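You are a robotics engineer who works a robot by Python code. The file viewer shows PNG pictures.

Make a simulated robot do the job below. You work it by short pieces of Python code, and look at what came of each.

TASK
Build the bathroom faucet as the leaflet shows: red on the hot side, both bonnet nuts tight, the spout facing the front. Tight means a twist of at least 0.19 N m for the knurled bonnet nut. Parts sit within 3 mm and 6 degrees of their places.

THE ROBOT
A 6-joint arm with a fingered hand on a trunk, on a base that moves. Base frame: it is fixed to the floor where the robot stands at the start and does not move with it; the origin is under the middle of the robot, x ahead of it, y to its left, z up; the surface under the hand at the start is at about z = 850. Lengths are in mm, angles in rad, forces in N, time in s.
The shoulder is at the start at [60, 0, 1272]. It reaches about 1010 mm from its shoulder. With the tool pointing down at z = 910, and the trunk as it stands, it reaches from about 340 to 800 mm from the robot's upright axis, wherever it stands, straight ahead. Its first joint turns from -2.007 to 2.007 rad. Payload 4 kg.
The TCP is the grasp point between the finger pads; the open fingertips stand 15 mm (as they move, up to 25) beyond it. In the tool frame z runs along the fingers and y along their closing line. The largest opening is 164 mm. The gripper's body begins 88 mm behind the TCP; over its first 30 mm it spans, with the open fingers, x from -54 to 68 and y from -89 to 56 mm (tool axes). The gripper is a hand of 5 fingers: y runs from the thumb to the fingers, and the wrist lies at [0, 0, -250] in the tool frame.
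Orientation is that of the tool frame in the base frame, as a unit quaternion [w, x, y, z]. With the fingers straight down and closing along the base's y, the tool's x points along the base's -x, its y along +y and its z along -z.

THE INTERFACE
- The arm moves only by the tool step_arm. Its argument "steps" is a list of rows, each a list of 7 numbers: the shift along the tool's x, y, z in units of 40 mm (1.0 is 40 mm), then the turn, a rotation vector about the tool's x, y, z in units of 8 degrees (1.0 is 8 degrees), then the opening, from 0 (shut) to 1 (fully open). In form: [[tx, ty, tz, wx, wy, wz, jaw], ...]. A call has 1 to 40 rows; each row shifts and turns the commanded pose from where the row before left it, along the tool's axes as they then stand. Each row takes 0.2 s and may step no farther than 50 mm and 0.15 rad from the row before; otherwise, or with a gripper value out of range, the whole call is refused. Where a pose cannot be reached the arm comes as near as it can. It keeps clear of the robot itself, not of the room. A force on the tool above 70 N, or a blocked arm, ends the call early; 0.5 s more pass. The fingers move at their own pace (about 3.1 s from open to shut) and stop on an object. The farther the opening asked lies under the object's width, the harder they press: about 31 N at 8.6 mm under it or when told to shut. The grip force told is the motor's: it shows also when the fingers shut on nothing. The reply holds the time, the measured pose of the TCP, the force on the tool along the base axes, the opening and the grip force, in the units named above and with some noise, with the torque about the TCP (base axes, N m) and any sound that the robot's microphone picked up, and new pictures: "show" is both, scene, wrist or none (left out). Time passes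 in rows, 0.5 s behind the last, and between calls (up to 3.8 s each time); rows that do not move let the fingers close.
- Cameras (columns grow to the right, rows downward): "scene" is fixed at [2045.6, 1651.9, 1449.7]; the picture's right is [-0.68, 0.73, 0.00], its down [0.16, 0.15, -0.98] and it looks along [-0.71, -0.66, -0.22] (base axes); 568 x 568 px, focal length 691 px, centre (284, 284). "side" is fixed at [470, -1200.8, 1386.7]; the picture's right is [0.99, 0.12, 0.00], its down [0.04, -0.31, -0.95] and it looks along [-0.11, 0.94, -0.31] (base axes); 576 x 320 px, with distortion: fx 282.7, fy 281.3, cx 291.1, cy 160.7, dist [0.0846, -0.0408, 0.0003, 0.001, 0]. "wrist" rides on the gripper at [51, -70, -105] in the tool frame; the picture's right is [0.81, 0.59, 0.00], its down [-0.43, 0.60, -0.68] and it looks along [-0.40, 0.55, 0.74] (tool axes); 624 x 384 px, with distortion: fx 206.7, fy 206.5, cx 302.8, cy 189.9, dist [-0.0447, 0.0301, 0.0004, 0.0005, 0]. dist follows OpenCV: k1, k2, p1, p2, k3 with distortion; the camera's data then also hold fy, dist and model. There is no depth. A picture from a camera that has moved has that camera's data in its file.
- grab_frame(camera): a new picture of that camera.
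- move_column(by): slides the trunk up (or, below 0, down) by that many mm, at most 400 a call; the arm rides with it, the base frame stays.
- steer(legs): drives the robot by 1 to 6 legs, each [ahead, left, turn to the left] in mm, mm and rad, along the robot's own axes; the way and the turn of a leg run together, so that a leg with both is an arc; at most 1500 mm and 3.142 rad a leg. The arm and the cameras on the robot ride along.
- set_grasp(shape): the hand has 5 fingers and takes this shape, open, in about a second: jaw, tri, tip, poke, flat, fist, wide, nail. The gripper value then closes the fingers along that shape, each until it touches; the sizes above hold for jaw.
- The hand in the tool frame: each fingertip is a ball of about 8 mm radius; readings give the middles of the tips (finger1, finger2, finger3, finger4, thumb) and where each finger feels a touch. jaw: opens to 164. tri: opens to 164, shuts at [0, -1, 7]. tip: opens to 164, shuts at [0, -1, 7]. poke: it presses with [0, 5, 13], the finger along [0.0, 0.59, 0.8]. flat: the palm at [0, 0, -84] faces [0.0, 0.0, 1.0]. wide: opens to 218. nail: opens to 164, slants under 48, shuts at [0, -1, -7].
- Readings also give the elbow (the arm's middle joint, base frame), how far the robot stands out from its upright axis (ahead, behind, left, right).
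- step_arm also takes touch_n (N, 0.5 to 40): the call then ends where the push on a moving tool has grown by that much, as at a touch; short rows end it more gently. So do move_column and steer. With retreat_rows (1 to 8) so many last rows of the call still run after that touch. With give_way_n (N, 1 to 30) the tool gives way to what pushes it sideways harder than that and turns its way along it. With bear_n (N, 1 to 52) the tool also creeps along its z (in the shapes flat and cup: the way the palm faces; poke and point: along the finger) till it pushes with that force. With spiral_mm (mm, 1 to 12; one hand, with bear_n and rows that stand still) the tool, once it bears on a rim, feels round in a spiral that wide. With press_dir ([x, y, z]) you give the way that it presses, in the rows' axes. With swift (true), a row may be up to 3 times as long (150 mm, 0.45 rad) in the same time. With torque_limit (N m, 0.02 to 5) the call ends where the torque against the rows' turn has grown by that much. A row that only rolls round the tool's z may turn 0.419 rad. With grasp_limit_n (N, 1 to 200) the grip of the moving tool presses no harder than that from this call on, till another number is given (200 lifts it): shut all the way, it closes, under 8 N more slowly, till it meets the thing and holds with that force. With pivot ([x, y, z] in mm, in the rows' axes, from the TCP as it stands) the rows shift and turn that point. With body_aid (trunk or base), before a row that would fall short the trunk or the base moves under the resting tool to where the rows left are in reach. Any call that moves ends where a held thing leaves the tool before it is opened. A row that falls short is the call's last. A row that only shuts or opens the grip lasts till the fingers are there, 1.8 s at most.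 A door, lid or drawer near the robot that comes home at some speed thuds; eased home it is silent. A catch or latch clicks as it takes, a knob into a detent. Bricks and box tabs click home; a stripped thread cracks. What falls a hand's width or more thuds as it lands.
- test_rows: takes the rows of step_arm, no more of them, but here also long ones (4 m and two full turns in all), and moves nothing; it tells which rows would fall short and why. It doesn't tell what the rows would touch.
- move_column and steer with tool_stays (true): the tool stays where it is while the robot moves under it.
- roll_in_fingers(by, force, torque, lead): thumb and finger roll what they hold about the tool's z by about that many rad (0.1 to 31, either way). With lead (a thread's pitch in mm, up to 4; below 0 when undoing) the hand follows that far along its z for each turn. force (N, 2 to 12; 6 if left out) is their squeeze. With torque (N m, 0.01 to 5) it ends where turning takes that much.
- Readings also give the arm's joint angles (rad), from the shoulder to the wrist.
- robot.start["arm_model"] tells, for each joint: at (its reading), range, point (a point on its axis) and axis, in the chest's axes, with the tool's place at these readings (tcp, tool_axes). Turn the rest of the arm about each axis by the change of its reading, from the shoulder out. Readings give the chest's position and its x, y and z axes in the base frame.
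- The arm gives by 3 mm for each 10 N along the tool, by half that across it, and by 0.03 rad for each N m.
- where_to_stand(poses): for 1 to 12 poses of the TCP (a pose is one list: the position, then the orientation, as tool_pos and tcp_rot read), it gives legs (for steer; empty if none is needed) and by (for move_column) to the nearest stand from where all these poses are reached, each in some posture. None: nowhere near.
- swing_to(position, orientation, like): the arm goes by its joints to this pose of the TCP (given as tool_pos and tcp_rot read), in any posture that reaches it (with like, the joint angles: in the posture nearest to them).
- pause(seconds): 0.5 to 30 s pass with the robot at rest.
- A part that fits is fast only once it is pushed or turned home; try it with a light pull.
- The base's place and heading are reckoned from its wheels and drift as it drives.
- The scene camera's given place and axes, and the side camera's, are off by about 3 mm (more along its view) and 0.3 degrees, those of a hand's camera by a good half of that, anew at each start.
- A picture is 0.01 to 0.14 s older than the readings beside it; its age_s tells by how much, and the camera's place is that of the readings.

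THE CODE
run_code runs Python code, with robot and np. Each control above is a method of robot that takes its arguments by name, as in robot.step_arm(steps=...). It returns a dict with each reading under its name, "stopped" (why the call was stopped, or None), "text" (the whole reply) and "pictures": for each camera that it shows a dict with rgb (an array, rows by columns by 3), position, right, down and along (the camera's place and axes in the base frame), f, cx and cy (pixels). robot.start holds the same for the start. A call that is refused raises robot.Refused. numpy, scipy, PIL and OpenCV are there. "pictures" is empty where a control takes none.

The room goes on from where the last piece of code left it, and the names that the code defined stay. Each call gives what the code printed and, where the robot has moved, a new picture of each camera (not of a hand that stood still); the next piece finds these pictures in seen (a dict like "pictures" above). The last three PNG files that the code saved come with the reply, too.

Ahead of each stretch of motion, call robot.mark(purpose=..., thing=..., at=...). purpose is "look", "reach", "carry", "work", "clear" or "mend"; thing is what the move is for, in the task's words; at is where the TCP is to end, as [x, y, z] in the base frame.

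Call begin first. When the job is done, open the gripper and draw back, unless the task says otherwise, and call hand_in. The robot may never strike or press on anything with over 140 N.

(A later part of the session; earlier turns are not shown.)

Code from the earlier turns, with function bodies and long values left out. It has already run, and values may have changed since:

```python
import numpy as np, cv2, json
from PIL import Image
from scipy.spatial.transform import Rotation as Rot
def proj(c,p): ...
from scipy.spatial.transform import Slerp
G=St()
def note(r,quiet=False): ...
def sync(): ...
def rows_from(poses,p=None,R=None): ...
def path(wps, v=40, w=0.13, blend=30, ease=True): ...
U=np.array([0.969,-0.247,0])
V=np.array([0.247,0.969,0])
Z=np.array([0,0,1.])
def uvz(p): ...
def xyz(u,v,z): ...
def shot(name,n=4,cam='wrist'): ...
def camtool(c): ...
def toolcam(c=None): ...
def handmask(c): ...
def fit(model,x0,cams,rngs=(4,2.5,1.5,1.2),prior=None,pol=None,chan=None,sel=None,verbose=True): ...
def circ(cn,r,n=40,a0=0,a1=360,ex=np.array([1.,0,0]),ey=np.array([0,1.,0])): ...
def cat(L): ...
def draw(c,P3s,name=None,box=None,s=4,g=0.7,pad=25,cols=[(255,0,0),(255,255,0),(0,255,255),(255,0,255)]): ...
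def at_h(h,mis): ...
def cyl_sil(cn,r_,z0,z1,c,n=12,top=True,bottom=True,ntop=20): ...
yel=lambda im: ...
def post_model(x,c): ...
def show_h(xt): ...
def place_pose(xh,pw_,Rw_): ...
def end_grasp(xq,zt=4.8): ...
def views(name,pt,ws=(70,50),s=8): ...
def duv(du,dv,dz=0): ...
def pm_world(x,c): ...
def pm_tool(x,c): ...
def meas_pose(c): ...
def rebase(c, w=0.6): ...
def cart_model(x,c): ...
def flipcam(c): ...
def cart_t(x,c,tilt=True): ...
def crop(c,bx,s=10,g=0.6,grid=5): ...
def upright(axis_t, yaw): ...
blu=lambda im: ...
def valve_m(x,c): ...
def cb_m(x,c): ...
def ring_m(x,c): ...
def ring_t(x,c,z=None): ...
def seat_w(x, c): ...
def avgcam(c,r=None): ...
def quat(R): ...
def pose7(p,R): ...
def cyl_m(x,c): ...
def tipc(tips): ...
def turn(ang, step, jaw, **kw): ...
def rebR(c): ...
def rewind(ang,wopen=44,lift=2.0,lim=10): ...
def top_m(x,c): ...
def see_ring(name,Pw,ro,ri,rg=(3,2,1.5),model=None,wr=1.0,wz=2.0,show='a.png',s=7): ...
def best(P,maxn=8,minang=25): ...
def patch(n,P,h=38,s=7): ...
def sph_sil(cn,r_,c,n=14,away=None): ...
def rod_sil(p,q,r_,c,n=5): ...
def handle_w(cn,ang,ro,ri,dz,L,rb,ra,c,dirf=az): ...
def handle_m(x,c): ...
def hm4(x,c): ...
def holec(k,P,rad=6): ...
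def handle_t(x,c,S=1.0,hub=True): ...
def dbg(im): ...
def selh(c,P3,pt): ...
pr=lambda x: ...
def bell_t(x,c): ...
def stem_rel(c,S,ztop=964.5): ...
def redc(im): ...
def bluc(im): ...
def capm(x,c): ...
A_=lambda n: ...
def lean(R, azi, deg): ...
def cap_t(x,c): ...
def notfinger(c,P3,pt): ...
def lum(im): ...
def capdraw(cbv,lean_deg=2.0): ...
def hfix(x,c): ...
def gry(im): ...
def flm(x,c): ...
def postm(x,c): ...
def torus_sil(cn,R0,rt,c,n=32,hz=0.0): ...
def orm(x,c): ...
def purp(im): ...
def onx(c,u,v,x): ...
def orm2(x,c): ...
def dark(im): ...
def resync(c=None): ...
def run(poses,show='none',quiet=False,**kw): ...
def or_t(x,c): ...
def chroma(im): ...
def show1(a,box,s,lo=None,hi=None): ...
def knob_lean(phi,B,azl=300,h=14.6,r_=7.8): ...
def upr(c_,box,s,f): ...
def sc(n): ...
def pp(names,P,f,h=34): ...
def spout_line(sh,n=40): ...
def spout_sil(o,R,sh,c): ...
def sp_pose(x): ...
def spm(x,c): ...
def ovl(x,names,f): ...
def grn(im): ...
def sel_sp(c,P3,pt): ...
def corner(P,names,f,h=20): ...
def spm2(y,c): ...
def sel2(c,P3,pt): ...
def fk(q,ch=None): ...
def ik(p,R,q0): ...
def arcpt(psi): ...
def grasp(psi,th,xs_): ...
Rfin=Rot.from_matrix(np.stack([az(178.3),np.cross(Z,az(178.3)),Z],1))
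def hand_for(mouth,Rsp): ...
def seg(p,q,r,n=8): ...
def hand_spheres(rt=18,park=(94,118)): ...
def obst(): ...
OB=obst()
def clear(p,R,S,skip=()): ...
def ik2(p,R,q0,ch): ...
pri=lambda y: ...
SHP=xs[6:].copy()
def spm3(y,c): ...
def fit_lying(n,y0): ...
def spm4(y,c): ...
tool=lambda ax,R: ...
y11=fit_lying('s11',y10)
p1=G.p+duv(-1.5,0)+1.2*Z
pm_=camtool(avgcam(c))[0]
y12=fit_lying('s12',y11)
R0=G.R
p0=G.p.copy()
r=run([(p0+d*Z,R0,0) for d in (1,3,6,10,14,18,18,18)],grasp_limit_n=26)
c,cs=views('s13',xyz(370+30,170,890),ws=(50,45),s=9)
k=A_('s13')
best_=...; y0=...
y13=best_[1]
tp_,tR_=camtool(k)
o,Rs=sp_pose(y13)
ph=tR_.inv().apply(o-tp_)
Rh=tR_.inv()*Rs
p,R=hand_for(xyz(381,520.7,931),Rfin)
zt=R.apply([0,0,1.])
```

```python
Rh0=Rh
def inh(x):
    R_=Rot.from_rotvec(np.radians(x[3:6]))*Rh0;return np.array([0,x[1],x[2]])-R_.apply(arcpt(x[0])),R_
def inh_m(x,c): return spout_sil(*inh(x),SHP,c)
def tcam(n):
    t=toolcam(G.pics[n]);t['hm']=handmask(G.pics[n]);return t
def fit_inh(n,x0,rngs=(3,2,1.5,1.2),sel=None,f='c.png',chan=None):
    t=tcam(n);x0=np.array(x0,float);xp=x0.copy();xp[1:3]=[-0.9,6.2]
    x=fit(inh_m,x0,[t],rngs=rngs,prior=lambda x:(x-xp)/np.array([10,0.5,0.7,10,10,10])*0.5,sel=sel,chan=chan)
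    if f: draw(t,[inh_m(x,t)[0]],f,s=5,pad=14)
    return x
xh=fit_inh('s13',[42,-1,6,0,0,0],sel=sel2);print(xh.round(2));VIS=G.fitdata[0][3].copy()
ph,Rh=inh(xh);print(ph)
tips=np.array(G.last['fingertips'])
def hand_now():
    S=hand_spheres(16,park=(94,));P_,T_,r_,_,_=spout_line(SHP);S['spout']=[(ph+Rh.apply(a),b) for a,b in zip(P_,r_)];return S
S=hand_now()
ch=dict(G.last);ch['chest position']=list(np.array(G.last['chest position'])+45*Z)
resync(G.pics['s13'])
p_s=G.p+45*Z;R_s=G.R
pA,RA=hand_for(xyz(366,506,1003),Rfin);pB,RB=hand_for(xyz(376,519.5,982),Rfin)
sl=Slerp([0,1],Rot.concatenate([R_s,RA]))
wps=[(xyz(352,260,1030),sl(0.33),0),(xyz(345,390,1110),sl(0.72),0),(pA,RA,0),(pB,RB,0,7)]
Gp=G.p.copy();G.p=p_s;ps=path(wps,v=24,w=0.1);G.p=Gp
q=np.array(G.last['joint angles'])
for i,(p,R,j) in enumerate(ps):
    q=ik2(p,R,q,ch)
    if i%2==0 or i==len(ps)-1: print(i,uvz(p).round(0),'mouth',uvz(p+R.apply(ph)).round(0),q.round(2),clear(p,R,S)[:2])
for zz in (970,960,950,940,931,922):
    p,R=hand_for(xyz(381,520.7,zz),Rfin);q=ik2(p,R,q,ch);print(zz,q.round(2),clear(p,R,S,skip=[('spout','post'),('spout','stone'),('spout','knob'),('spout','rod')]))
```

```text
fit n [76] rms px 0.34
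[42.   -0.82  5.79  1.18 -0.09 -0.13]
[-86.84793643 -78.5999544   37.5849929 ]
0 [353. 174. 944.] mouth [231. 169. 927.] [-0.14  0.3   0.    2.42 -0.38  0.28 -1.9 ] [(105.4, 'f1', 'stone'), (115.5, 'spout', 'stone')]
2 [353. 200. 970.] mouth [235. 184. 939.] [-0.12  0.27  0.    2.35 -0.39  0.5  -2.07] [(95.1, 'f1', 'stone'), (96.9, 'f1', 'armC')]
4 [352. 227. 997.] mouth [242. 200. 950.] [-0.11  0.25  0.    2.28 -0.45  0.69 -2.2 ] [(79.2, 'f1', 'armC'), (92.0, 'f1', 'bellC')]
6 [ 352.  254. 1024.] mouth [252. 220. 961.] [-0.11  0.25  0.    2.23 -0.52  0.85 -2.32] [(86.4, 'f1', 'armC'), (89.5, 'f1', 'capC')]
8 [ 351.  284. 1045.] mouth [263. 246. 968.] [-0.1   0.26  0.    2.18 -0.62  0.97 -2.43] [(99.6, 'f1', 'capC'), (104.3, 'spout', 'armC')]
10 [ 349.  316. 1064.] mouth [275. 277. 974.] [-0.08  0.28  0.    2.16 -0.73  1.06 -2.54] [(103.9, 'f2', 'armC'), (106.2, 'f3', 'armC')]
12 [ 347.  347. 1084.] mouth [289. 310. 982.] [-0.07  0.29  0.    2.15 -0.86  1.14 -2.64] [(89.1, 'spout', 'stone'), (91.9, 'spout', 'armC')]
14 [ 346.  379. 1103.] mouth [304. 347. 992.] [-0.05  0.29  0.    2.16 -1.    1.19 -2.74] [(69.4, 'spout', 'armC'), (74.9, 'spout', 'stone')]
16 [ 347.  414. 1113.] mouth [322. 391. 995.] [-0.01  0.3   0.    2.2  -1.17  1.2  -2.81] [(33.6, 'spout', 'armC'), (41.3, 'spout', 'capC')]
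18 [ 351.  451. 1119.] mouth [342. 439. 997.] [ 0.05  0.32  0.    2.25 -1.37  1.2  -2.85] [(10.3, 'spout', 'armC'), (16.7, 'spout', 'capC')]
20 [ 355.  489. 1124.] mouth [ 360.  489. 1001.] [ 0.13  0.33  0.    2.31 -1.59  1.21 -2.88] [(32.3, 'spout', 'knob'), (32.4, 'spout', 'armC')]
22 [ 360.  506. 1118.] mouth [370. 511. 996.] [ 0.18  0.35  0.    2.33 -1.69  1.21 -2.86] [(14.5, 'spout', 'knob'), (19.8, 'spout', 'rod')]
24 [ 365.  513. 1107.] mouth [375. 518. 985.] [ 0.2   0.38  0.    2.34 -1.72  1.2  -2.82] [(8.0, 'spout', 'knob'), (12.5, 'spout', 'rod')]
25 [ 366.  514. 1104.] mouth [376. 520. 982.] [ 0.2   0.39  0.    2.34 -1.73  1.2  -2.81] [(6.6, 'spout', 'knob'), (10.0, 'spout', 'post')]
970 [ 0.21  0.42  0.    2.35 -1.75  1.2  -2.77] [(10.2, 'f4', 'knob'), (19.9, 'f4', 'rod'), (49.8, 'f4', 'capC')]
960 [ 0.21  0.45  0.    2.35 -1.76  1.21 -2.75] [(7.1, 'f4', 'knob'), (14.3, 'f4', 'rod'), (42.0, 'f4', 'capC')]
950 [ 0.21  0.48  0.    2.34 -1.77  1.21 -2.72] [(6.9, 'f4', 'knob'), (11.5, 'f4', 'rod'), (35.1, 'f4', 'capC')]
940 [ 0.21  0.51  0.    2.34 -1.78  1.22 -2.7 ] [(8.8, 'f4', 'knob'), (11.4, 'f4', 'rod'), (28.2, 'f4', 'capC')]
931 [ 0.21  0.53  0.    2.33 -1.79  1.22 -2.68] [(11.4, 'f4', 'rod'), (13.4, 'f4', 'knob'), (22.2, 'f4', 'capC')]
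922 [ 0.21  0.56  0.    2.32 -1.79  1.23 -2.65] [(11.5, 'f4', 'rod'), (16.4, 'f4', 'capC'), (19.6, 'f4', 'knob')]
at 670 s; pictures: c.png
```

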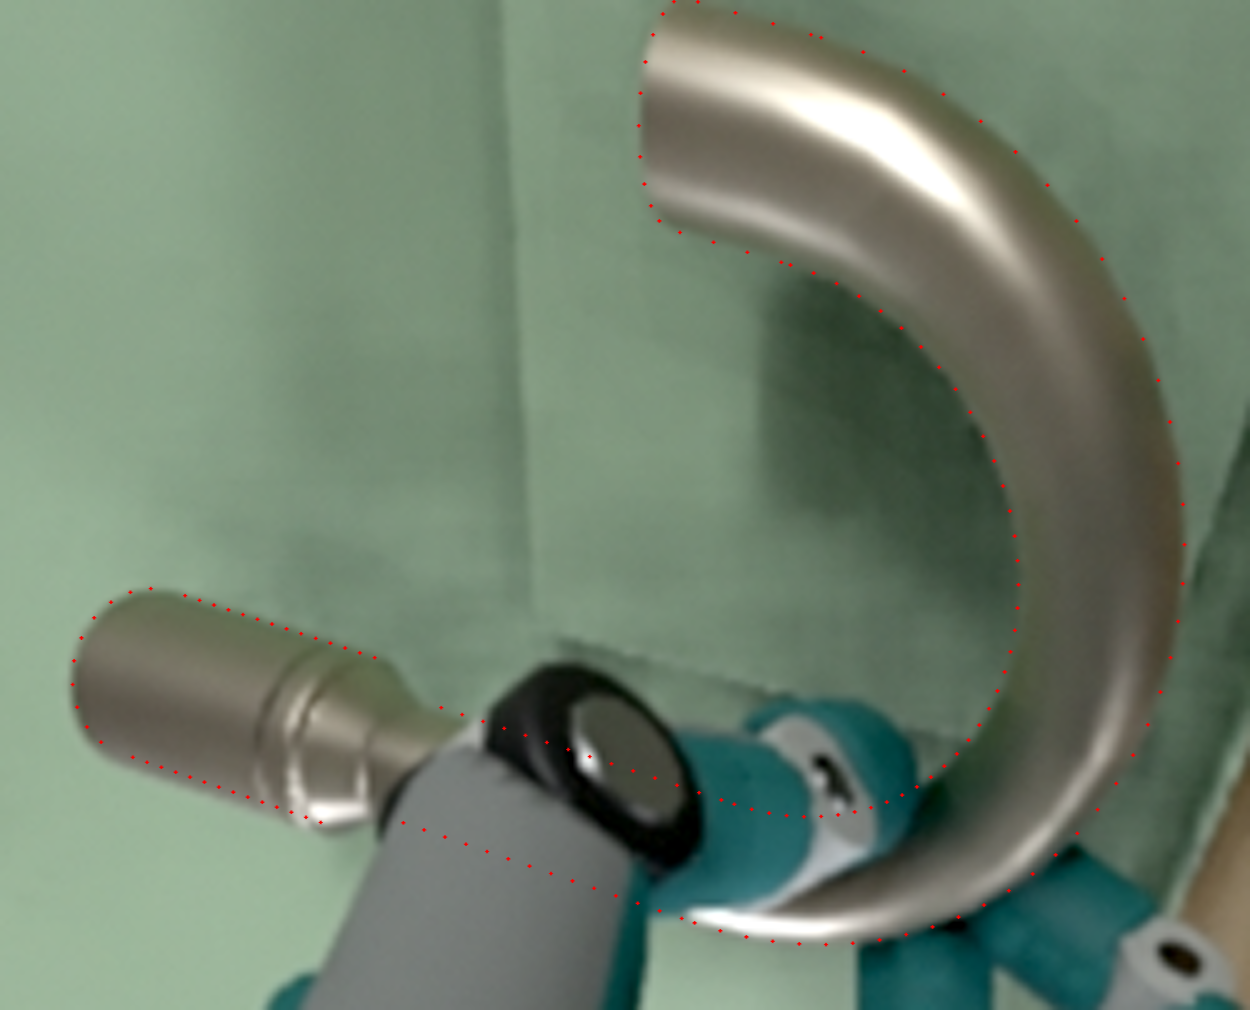

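```python
OB['leaflet']=(np.array([xyz(u_,v_,z_) for v_ in range(420,700,10) for (u_,z_) in [(207,1121),(195,1100),(185,1080)]]),np.full(28*3,2.))
robot.mark(purpose='carry',thing='spout',at=[float(x) for x in hand_for(xyz(381,520.7,931),Rfin)[0]])
r=note(robot.move_column(by=45));sync()
c=shot('s14',2);resync(c)
xh2=fit_inh('s14',xh,sel=lambda c,P3,pt:VIS,f=None);print(xh2.round(2));assert np.abs(xh2-xh)[3:].max()<3
pA,RA=hand_for(xyz(360,503,1010),Rfin);pB,RB=hand_for(xyz(373,519.5,984),Rfin)
sl=Slerp([0,1],Rot.concatenate([G.R,RA]))
wps=[(xyz(350,260,1035),sl(0.33),0),(xyz(339,390,1120),sl(0.72),0),(pA,RA,0),(pB,RB,0,7)]
ps=path(wps,v=24,w=0.1)
mc=min(clear(p,R,S)[0] for p,R,j in ps[:-4]);print(mc,clear(pB,RB,S));assert mc[0]>12
t=robot.test_rows(steps=rows_from(ps));print(t['text'][:200]);assert 'every row is in reach' in t['text']
r=run(ps+[ps[-1]])
c,cs=views('s15',xyz(381+30,520,1010),ws=(55,55),s=8)
print(uvz(camtool(avgcam(c))[0]),uvz(pB),r['fingertips'])
```

```text
{'t': 671.2, 'stopped': None, 'tool_pos': [845.6, -80.5, 937.6], 'wrist_force': [0.1, 0.0, -1.9], 'wrist_torque': [-0.08, -0.06, -0.01], 'grip_width': 18.6, 'finger_force': 26.0}
   yaw/tilt [-150.3   -5.7  -10.7] joints [-0.141, 0.307, 0.0, 2.435, -0.393, 0.223, -1.843]
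    touch : [None, [7.8, 7.8, 5.0], [-6.9, 7.0, 5.9], None, [-0.5, -11.0, 6.1]]
    stops so far : 1, the hardest at 89 N
fit n [73] rms px 0.31
[41.91 -0.98  6.29  1.01 -0.35  0.34]
(19.1, 'spout', 'armC') [(9.6, 'spout', 'knob'), (12.6, 'spout', 'post'), (14.1, 'spout', 'rod')]
every row is in reach
fingertips at the last pose, as now bent (base frame): [[863.0, 286.0, 1144.0], [948.0, 263.0, 1118.0], [958.0, 259.0, 1107.0], [985.0, 229.0, 1026.0], [935.0, 259.0, 1094.0]]
{'t': 677.2, 'stopped': None, 'tool_pos': [943.4, 255.2, 1106.3], 'wrist_force': [0.7, 0.1, -1.6], 'wrist_torque': [-0.03, -0.07, 0.02], 'grip_width': 17.9, 'finger_force': 25.7}
   yaw/tilt [-24.9  41.3  68.8] joints [0.208, 0.38, 0.0, 2.342, -1.735, 1.196, -2.813]
    touch : [None, [8.9, 6.2, 6.5], [-6.9, 6.1, 6.3], None, [1.0, -11.0, 6.3]]
    joints allow a turn about the tool's z of : [5.76, -0.175]
    stops so far : 1, the hardest at 89 N
[ 365.1  515.1 1105.7] [ 363.2  514.4 1106.5] [[90.2, -28.3, 5.3], [9.0, 12.0, 6.0], [-9.4, 11.9, 4.6], [-88.3, -28.5, 5.4], [0.2, -15.1, 5.6]]
at 677 s; pictures: scene, wrist, side, a.png, b.png
```

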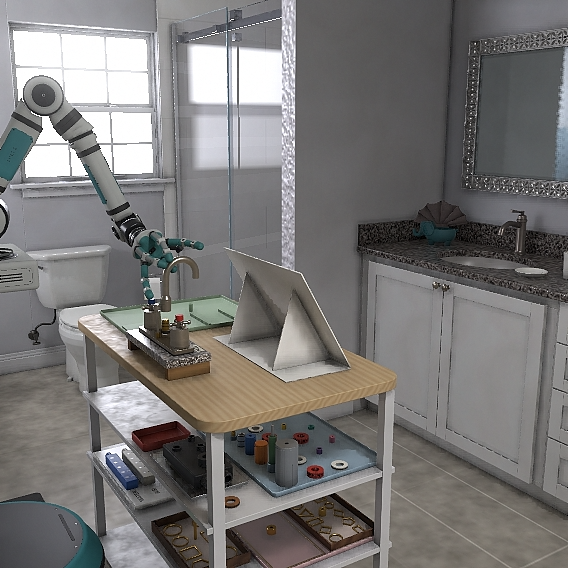

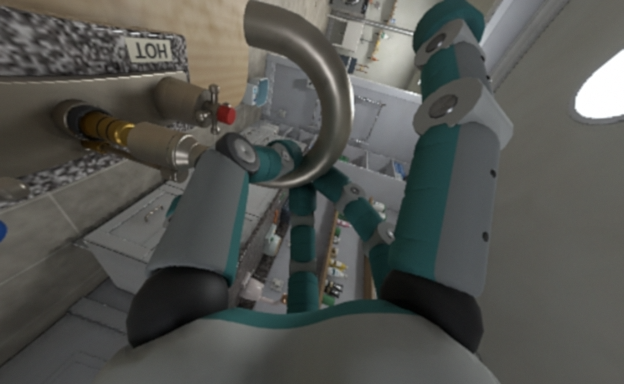

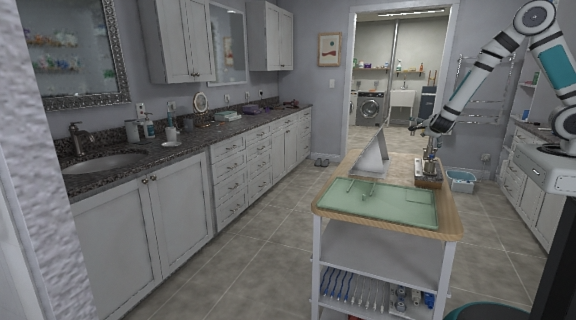

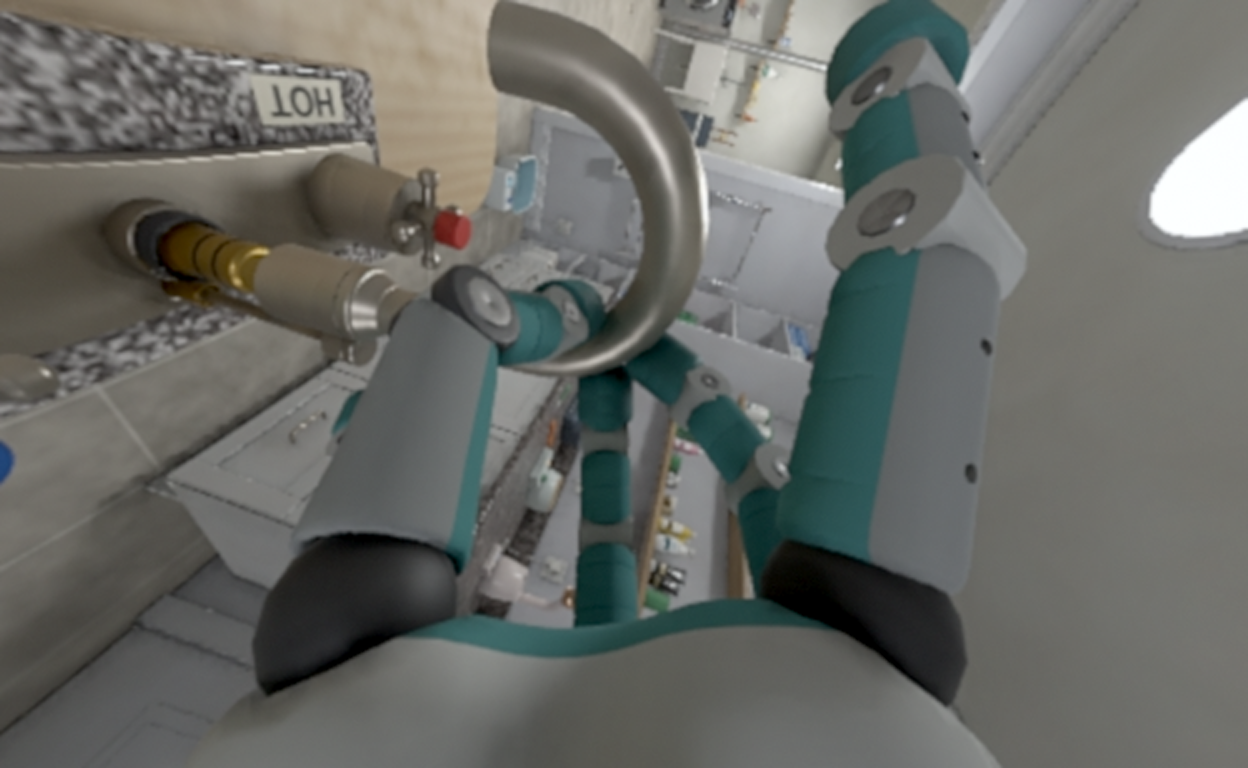

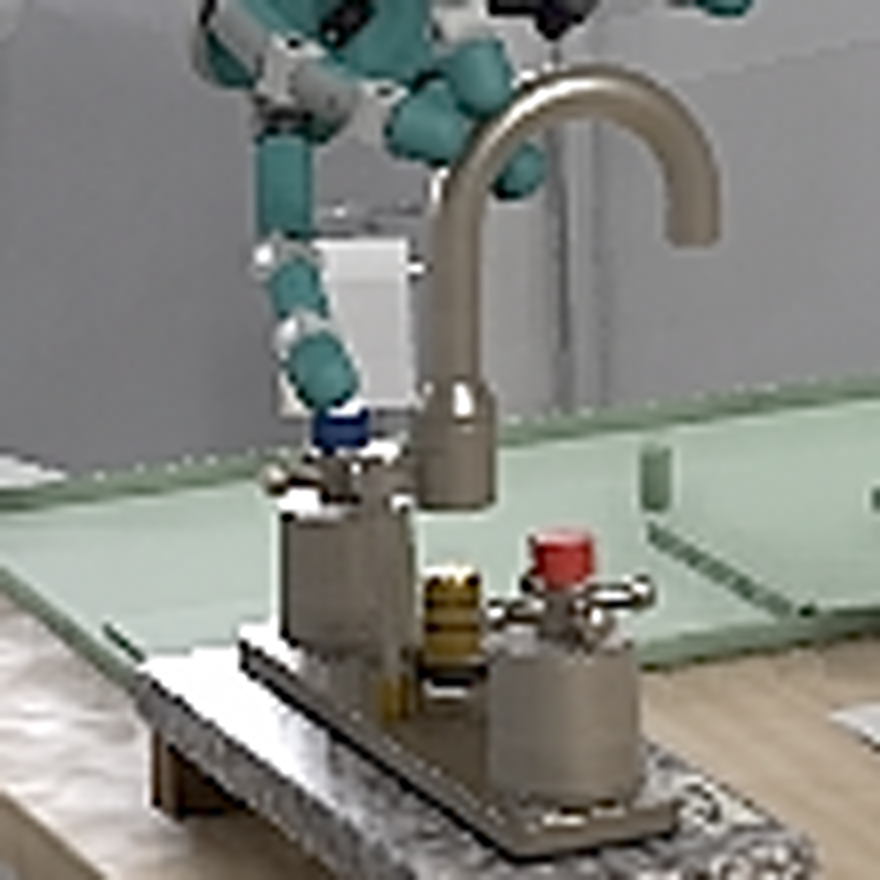

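```python
c=shot('s16',8);cs=shot('s16s',10,'scene')
sv=lambda c,P3,pt:VIS
res_=[]
for x0 in (xh,xh+[0,0,0,0,-2,0],xh+[0,0,0,2,-2,0],xh+[0,0,0,2,-3,1]):
    x=fit_inh('s16',x0,rngs=(4,3,2,1.5,1.2),sel=sv,f=None);res_.append((G.fitdata[0][3].sum(),x));print(x.round(2))
xh3=max(res_,key=lambda a:a[0])[1]
t=tcam('s16');draw(t,[inh_m(xh3,t)[0]],'a.png',s=5,pad=14)
k=A_('s16');tp_,tR_=camtool(k);ph,Rh=inh(xh3)
def report(tp_,tR_):
    m=tp_+tR_.apply(ph);Rw=tR_*Rh;ez=Rw.apply([0,0,1.]);ex=Rw.apply([1,0,0.])
    print('mouth',uvz(m),'lean u,v deg',np.degrees([ez@U,ez@V]).round(1),'outlet az',round(np.degrees(np.arctan2(ex@V,ex@U))%360,1));return m,Rw
m,Rw=report(tp_,tR_)
post=cyl_sil(xyz(380.9,520.7,0),9.5,931,955,k,n=10,top=False,bottom=False)[0]
draw(k,[post,circ(xyz(380.9,520.7,931),11.5,30)[0],circ(xyz(380.9,520.7,961.5),5,16)[0],spout_sil(m,Rw,SHP,k)[0]],'b.png',box=(40,85,210,190),s=7);
```

```text
fit n [64] rms px 0.37
[41.36 -0.75  8.04  1.77  1.22 -1.78]
fit n [68] rms px 0.35
[42.09 -1.07  7.06  3.51 -2.46 -0.51]
fit n [67] rms px 0.35
[42.09 -1.07  7.07  3.54 -2.41 -0.51]
fit n [67] rms px 0.34
[42.1  -1.07  7.07  3.48 -2.46 -0.51]
mouth [375.1 514.1 982.9] lean u,v deg [-0.3  3.4] outlet az 178.3
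at 677 s; pictures: a.png, b.png
```

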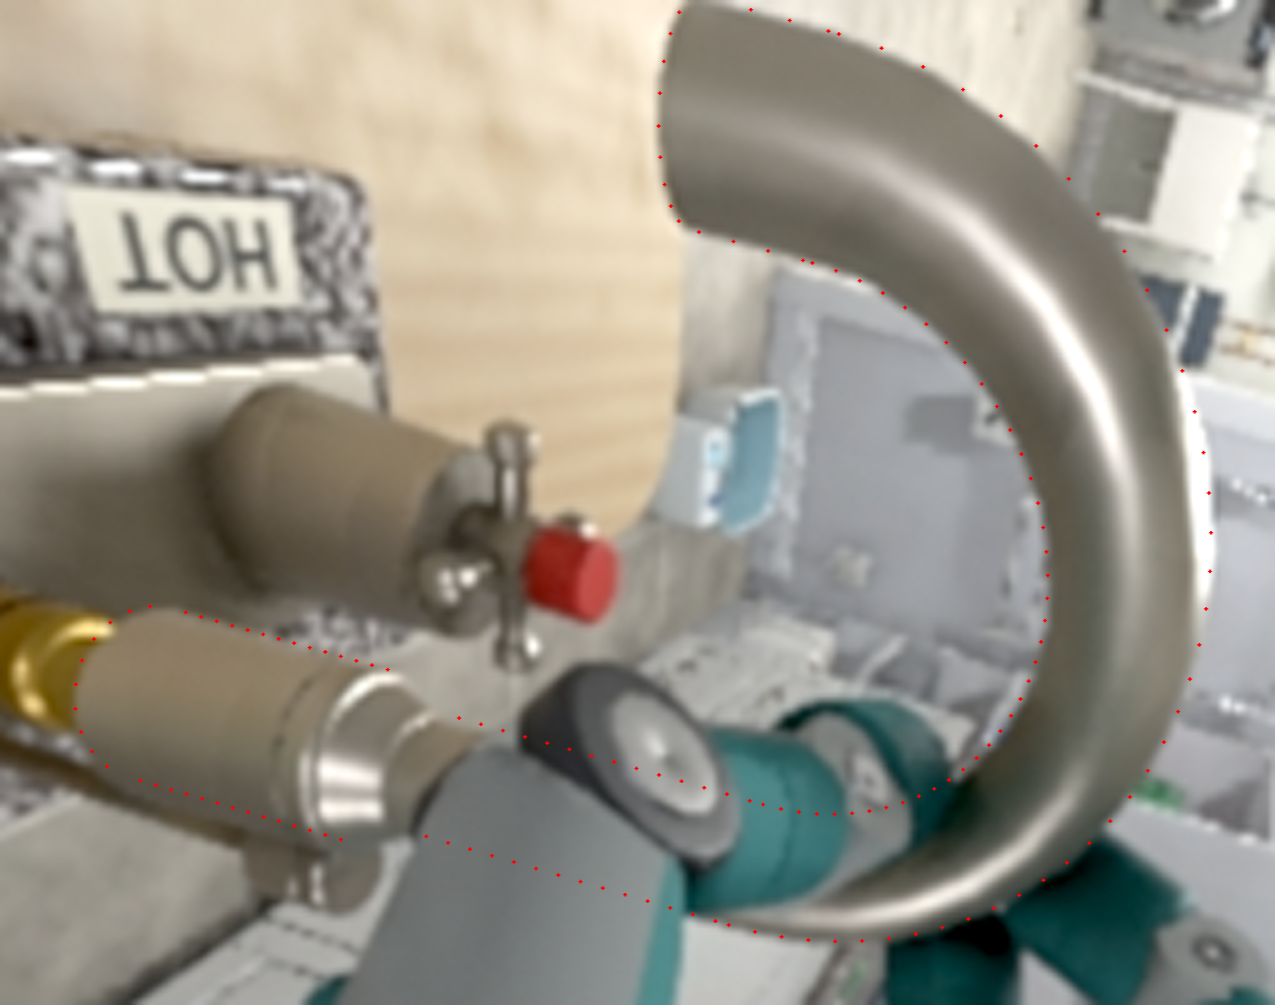

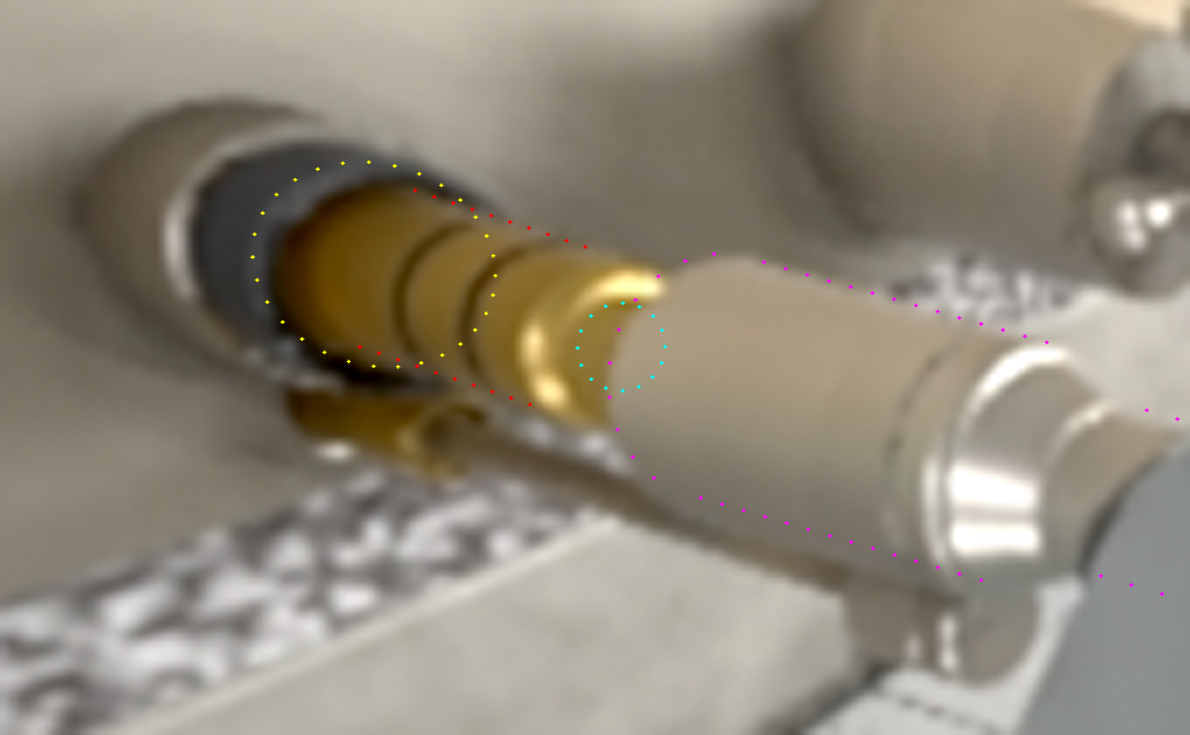

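```python
cs=G.pics['s16s'];csn=G.pics['n23s']
def shifted(c_,d):
    e=dict(c_);e['cx']=c_['cx']+d[0];e['cy']=c_['cy']+d[1];e['hm']=handmask(c_);return e
q0=proj(cs,xyz(380.9,520.7,945));print(q0,proj(cs,xyz(410.9,520.7,945)))
# image offset of the scene camera from the brass post and the red cap
def ref_m(d,c_):
    e=cs
    A=[cyl_sil(xyz(380.9,520.7,0),9.5,933,953,e,n=8,top=False,bottom=False)]
    P,T=cat(A);dist=np.linalg.norm(xyz(381,520,950)-e['position']);f=e['f'] if 'f' in e else 691
    return P+(np.array(e['right'])*d[0]+np.array(e['down'])*d[1])*dist/691,T
box=(150,290,185,340)
Image.fromarray(crop(cs,box,s=20,grid=5)).save('a.png')
im=cs['rgbf']
for yy in (303,305,307,309,311,322,324,326,328):
    print(yy,' '.join('%3d'%v for v in im[yy,157:175].mean(-1)))
print()
for yy in (322,324,326,328): print(yy,' '.join('%3d'%v for v in (im[yy,157:175,0]-im[yy,157:175,2])))
print(proj(cs,m+Rw.apply([0,0,0])),proj(cs,m+Rw.apply([0,0,20])),proj(cs,m+Rw.apply([0,0,70])),proj(cs,xyz(380.9,520.7,945)))
sd=shot('s16d',10,'side');Image.fromarray(crop(sd,(405,115,460,175),s=14,grid=5)).save('b.png')
print(proj(sd,m),proj(sd,xyz(380.9,520.7,950)),proj(sd,xyz(378.3,426.3,990)))
```

```text
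[175.92224073 325.78407518] [165.27893045 327.52103665]
303 240 191  91  69  62  61  66  68  77  80  83  79  75  69  90  84  83 101
305 201  69  66  72  52  56  67  68  73  79  84  80  77  60 158 158 153 154
307  92  91  81  57  41  56  66  68  72  79  83  81  78  60 163 162 157 157
309  84  63  47  53  37  45  60  63  73  79  84  81  78  54 172 169 164 163
311  53 154  31 116  50  21  33  37  47  56  58  48  88 147 179 167 165 168
322  70  63  72  63 117  28  49  51  55  53  56  38 150 212 164 198 220 107
324  70  62  67  69 129  30  46  55  56  61  58  66  81 255 255  23  75  85
326  69  61  63  73  81   9   8  23  24  24  23  20  68  38  23 106 179 145
328  70  69  55  54  66  36  40  46  49  55  52  44 130 115 111 111 123 123

322  16  18  18  17  20  31  40  45  51  53  47  32  15   5   2   2   4   8
324  16  18  18  17  20  29  38  42  46  46  41  29  17   0   0  10  12  14
326  15  17  17  18  22  19  18  39  42  44  42  32  20  13  11   9   8   9
328  14  15  15  16  21  32  41  46  49  51  50  41  25  13   8   8   8   8
[176.40955752 310.97003538] [176.36897047 303.69013469] [176.26645158 285.30182666] [175.92224073 325.78407518]
[420.81016052 151.47567249] [421.08188349 157.45865149] [422.55575851 154.93297086]
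at 677 s; pictures: a.png, b.png
```

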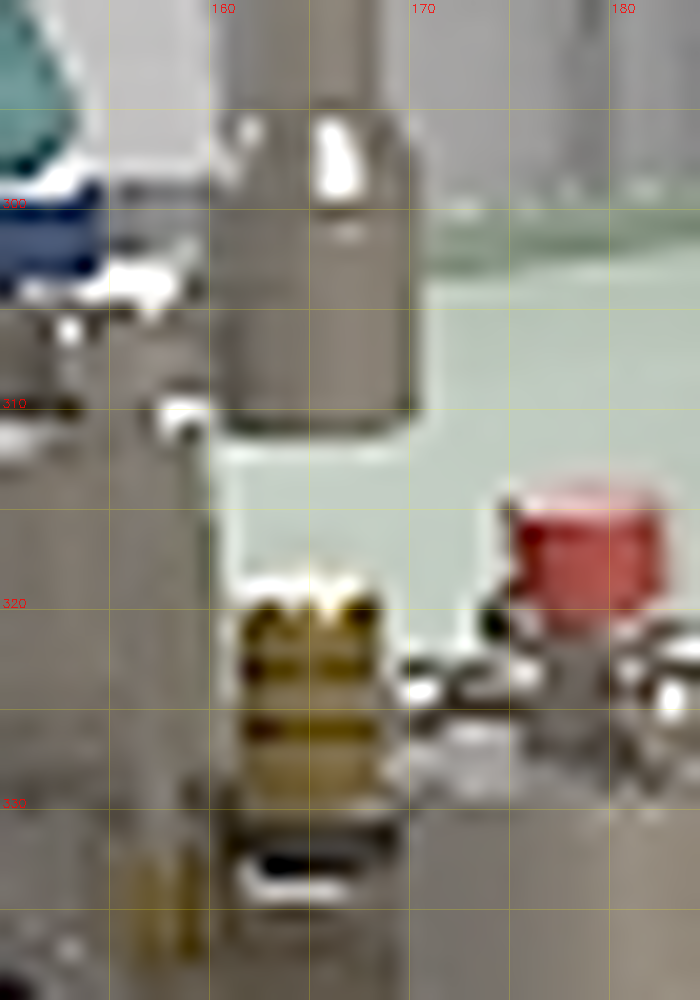

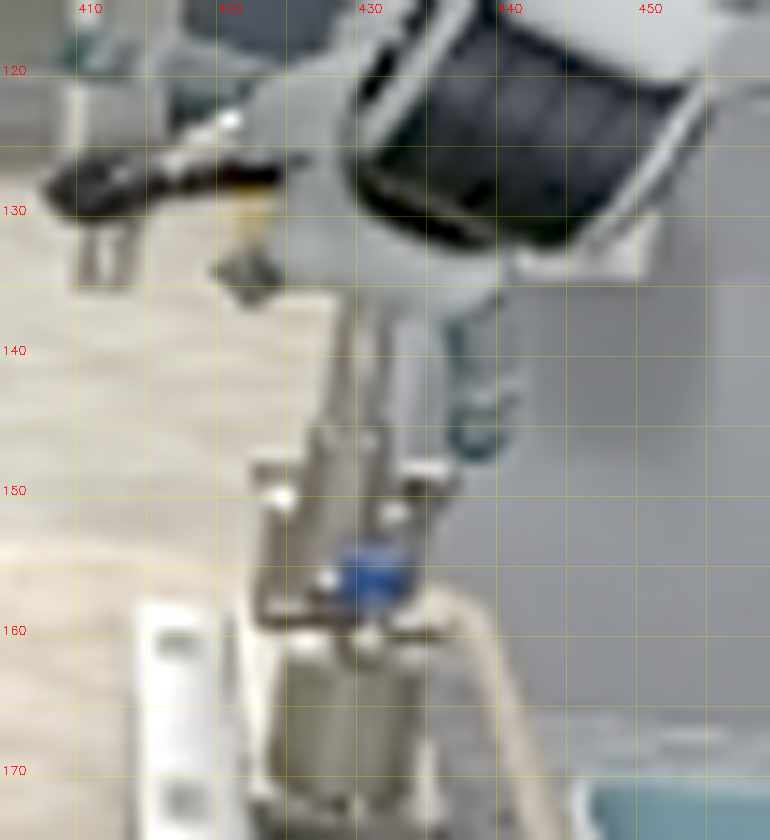

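```python
resync(G.pics['s16'])
p1,R1=hand_for(xyz(380.6,520.7,977),Rfin);p2,R2=hand_for(xyz(380.6,520.7,967.5),Rfin)
S=hand_now();print(uvz(p2),clear(p2,R2,S))
ps=path([(p1,R1,0,3.5),(p2,R2,0,3.5)],w=0.02)
r=run(ps+[ps[-1]],touch_n=3)
c=shot('s17',8);cs=shot('s17s',10,'scene')
xh4=fit_inh('s17',xh3,rngs=(3,2,1.5,1.2),sel=sv,f=None);print(xh4.round(2));ph,Rh=inh(xh4)
k=A_('s17');tp_,tR_=camtool(k);m,Rw=report(tp_,tR_)
def postview(k,m,Rw,f='b.png'):
    post=cyl_sil(xyz(380.9,520.7,0),9.5,925,955,k,n=10,top=False,bottom=False)[0]
    q=proj(k,xyz(381,520.7,950)).astype(int)
    draw(k,[post,circ(xyz(380.9,520.7,929),11.5,30)[0],circ(xyz(380.9,520.7,914.5),13.5,30)[0],spout_sil(m,Rw,SHP,k)[0]],f,box=(max(0,q[0]-65),q[1]-48,q[0]+100,q[1]+58),s=7)
postview(k,m,Rw)
Image.fromarray(crop(cs,(140,285,190,340),s=16,grid=5)).save('a.png')
```

```text
[ 371.1  514.3 1090.2] [(-4.9, 'spout', 'post'), (2.0, 'spout', 'knob'), (5.7, 'f4', 'knob')]
{'t': 679.0, 'stopped': None, 'tool_pos': [949.4, 252.6, 1090.9], 'wrist_force': [0.6, -0.3, -1.7], 'wrist_torque': [-0.03, -0.05, 0.0], 'grip_width': 18.6, 'finger_force': 26.1}
   yaw/tilt [-22.2  42.1  72.7] joints [0.201, 0.454, 0.0, 2.353, -1.778, 1.264, -2.719]
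    touch : [None, [9.4, 6.2, 6.2], [-7.1, 7.1, 6.6], None, [0.1, -10.3, 5.9]]
    joints allow a turn about the tool's z of : [5.585, -0.175]
    stops so far : 1, the hardest at 89 N
fit n [64] rms px 0.34
[41.95 -0.95  6.84  4.7  -2.66 -0.83]
mouth [380.7 518.1 967.8] lean u,v deg [-0.1  1.4] outlet az 178.9
at 679 s; pictures: scene, wrist, side, b.png, a.png
```

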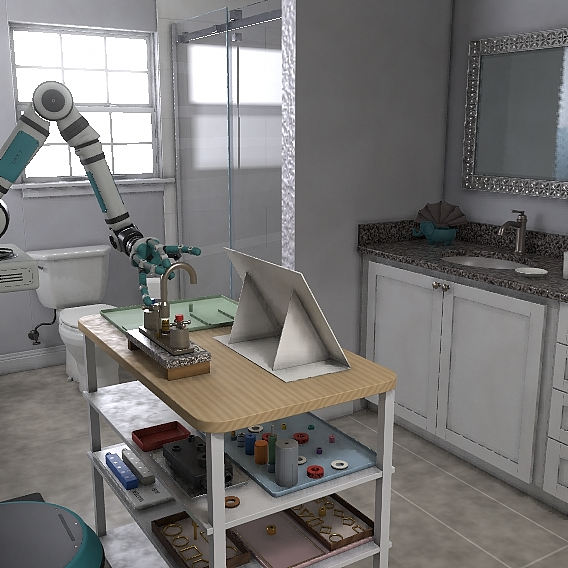

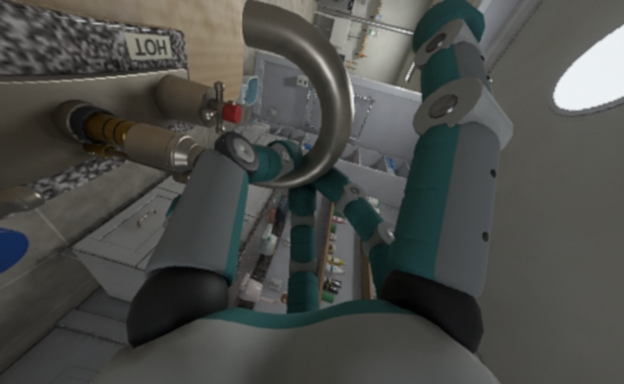

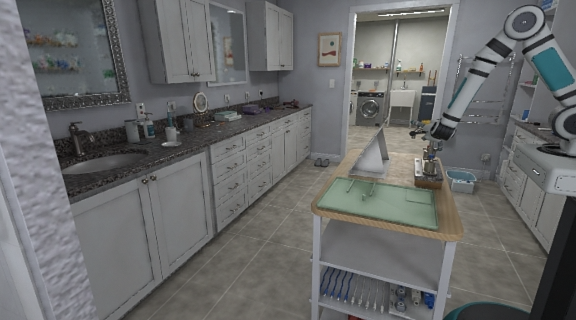

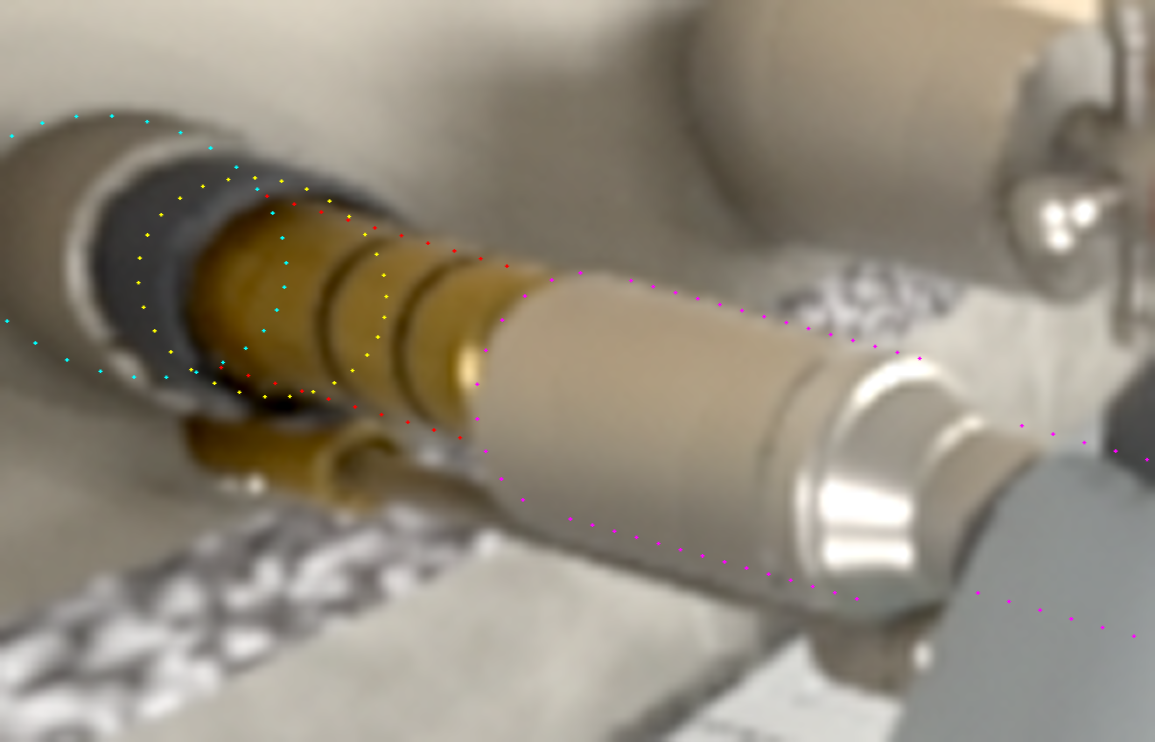

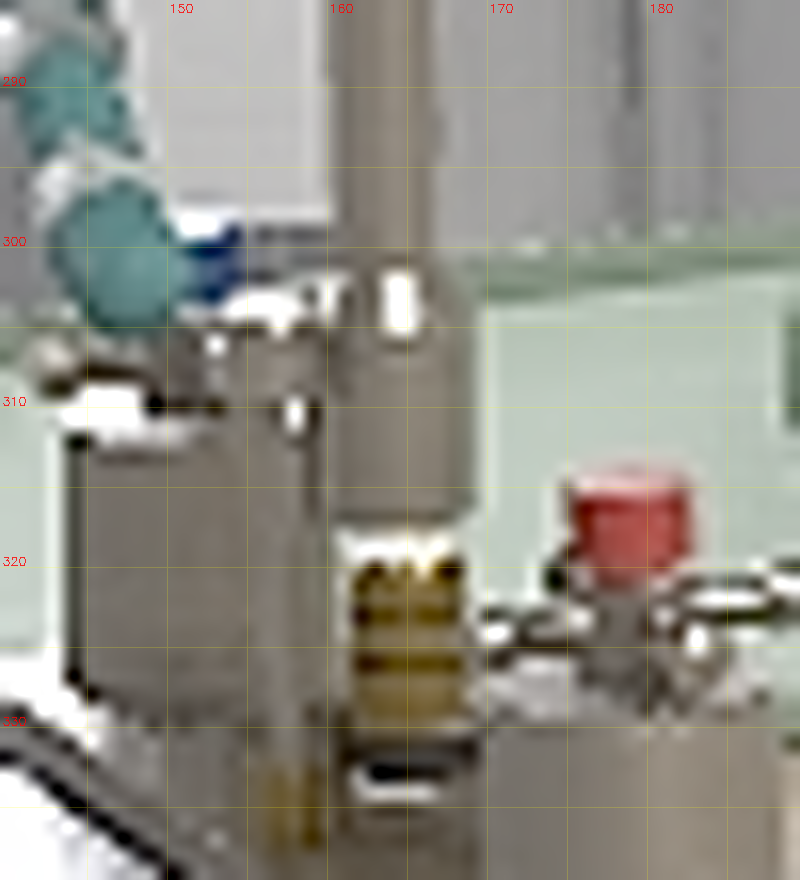

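```python
resync(G.pics['s17'])
Rl=lean(Rfin,90,0.6)
p1,R1=hand_for(xyz(380.5,520.8,965),Rl)
S=hand_now()
print([(zz,clear(*hand_for(xyz(380.5,520.8,zz),Rl),{'f4':S['f4']})[0]) for zz in (960,950,940,931,925)])
ps=[(G.p+(p1-G.p)*t,Slerp([0,1],Rot.concatenate([G.R,R1]))(t),0) for t in (0.5,1.0)]+[(p1,R1,0)]
ps+=[(p1-Z*d,R1,0) for d in (2,4,6,8,10,13,16,19,22,25,28,30.5,33,35,37,39)]
r=run(ps,touch_n=4)
c=shot('s18',8);cs=shot('s18s',10,'scene')
xh5=fit_inh('s18',xh4,rngs=(3,2,1.5,1.2),sel=sv,f=None);print(xh5.round(2));ph,Rh=inh(xh5)
k=A_('s18');tp_,tR_=camtool(k);m,Rw=report(tp_,tR_)
postview(k,m,Rw)
Image.fromarray(crop(cs,(130,275,205,345),s=12,grid=5)).save('a.png')
```

```text
[(960, (2.2, 'f4', 'knob')), (950, (2.2, 'f4', 'knob')), (940, (5.2, 'f4', 'knob')), (931, (6.7, 'f4', 'rod')), (925, (6.6, 'f4', 'rod'))]
{'t': 682.9, 'stopped': "stopped in row 17: the force on the tool changed by as much as was asked; the commanded pose now lies on the row's line, as far along as the tool got", 'tool_pos': [949.6, 252.9, 1056.9], 'wrist_force': [-0.4, -3.1, -3.5], 'wrist_torque': [-0.02, -0.05, 0.03], 'grip_width': 19.5, 'finger_force': 26.0}
   yaw/tilt [-22.2  42.3  73.6] joints [0.199, 0.569, 0.0, 2.32, -1.796, 1.299, -2.635]
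    touch : [None, [9.0, 6.5, 5.9], [-7.7, 6.0, 5.7], None, [-0.1, -11.3, 6.1]]
    joints allow a turn about the tool's z of : [5.585, -0.349]
    heard : snap
    stops so far : 1, the hardest at 89 N
    stopped in row 17 : the force on the tool changed by as much as was asked; the commanded pose now lies on the row's line, as far along as the tool got
fit n [66] rms px 0.33
[42.15 -0.95  6.75  4.75 -1.6  -0.72]
mouth [380.7 521.5 933.9] lean u,v deg [ 0.2 -0.2] outlet az 179.1
at 683 s; pictures: scene, wrist, side, b.png, a.png
```

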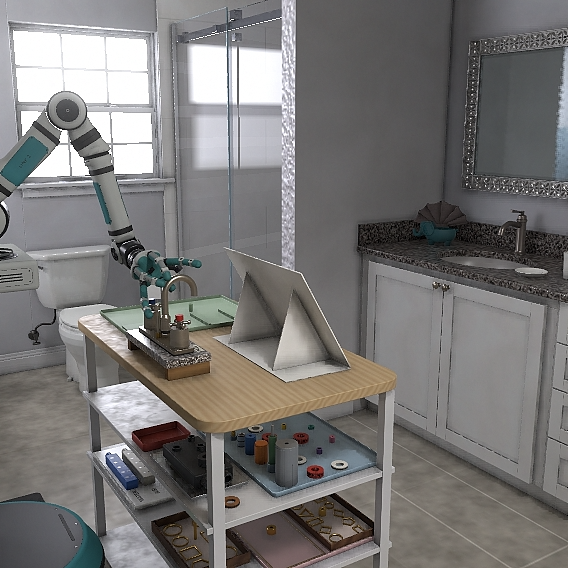

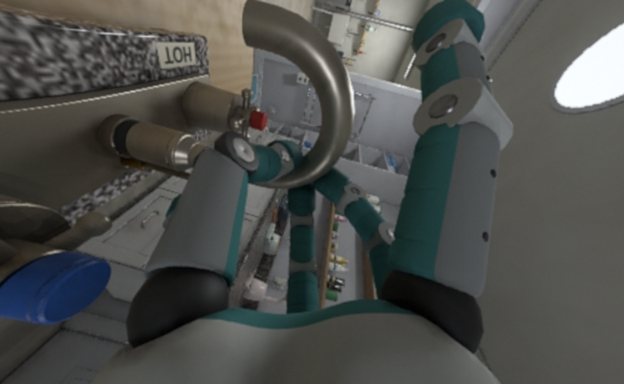

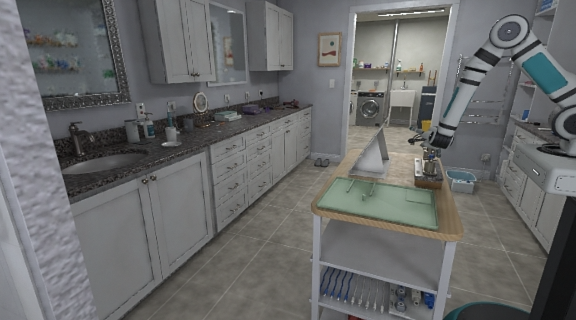

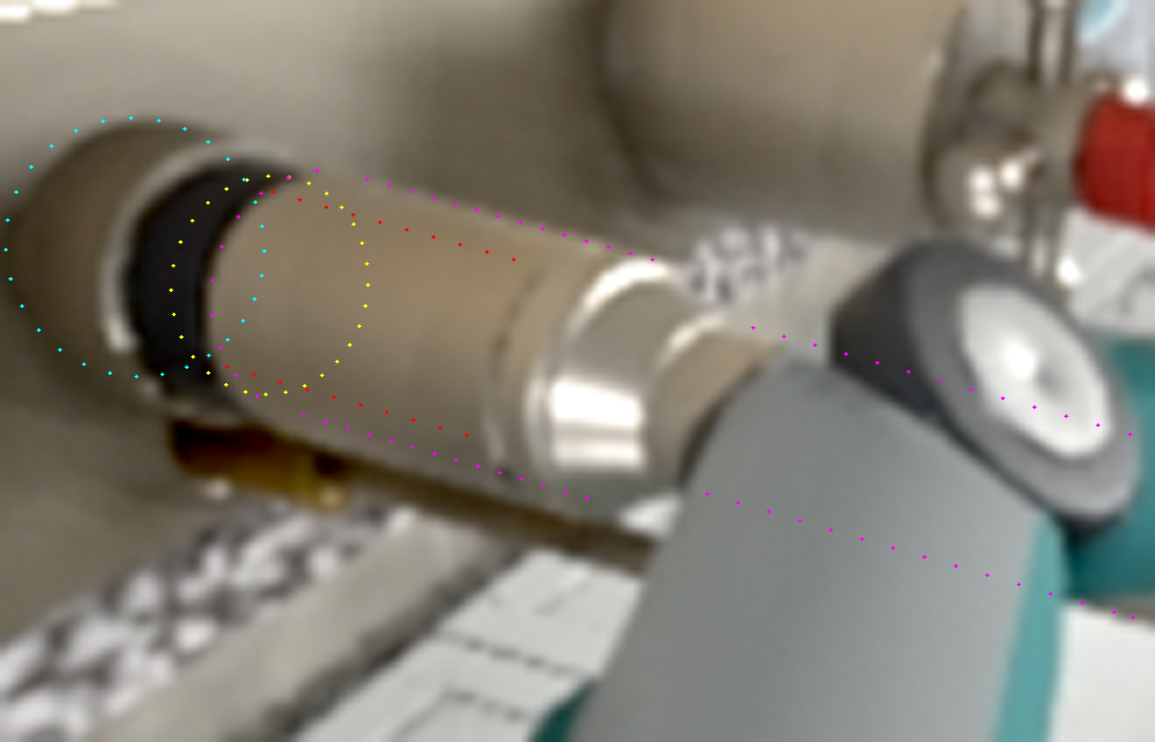

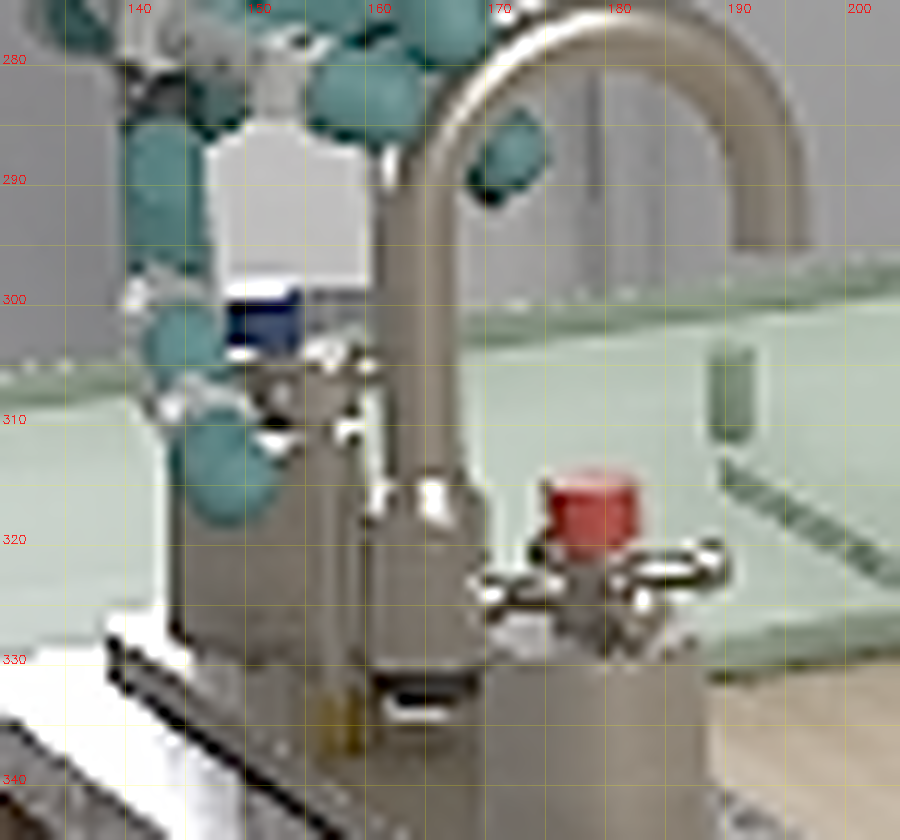

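```python
resync(G.pics['s18'])
P_,T_,r_,_,_=spout_line(SHP);OB['spout']=(m+Rw.apply(P_)[8:],r_[8:])
def hand_open(rt):
    S=hand_spheres(rt,park=(118,))
    for k_ in ('th','f2','f3'): S[k_][-1]=(S[k_][-1][0],8.5)
    return S
print('opening',clear(G.p,G.R,hand_spheres(27,park=(94,106,118))))
So=hand_open(27)
print('open',clear(G.p,G.R,So))
res_=[]
for du in (0,6,12,18):
    for dz in (4,10,16,22):
        d=duv(du,-30)+dz*Z
        cl=[clear(G.p+d*t,G.R,So)[0] for t in (0.25,0.5,0.75,1)]+[clear(G.p+d+(duv(10,-25)+55*Z)*t,G.R,So)[0] for t in (0.15,0.3,0.5,1)]
        res_.append((min(cl),du,dz))
for x in sorted(res_,reverse=True)[:6]: print(x)
```

```text
opening [(5.5, 'f2', 'spout'), (7.1, 'f3', 'spout'), (7.4, 'th', 'spout')]
open [(6.5, 'f2', 'spout'), (8.1, 'f3', 'spout'), (8.4, 'th', 'spout')]
((8.5, 'th', 'spout'), 0, 16)
((8.4, 'th', 'spout'), 6, 10)
((8.0, 'th', 'spout'), 12, 4)
((7.9, 'f2', 'spout'), 0, 10)
((7.5, 'th', 'spout'), 6, 16)
((7.5, 'th', 'spout'), 0, 22)
at 683 s; pictures: none, as the robot has not moved
```

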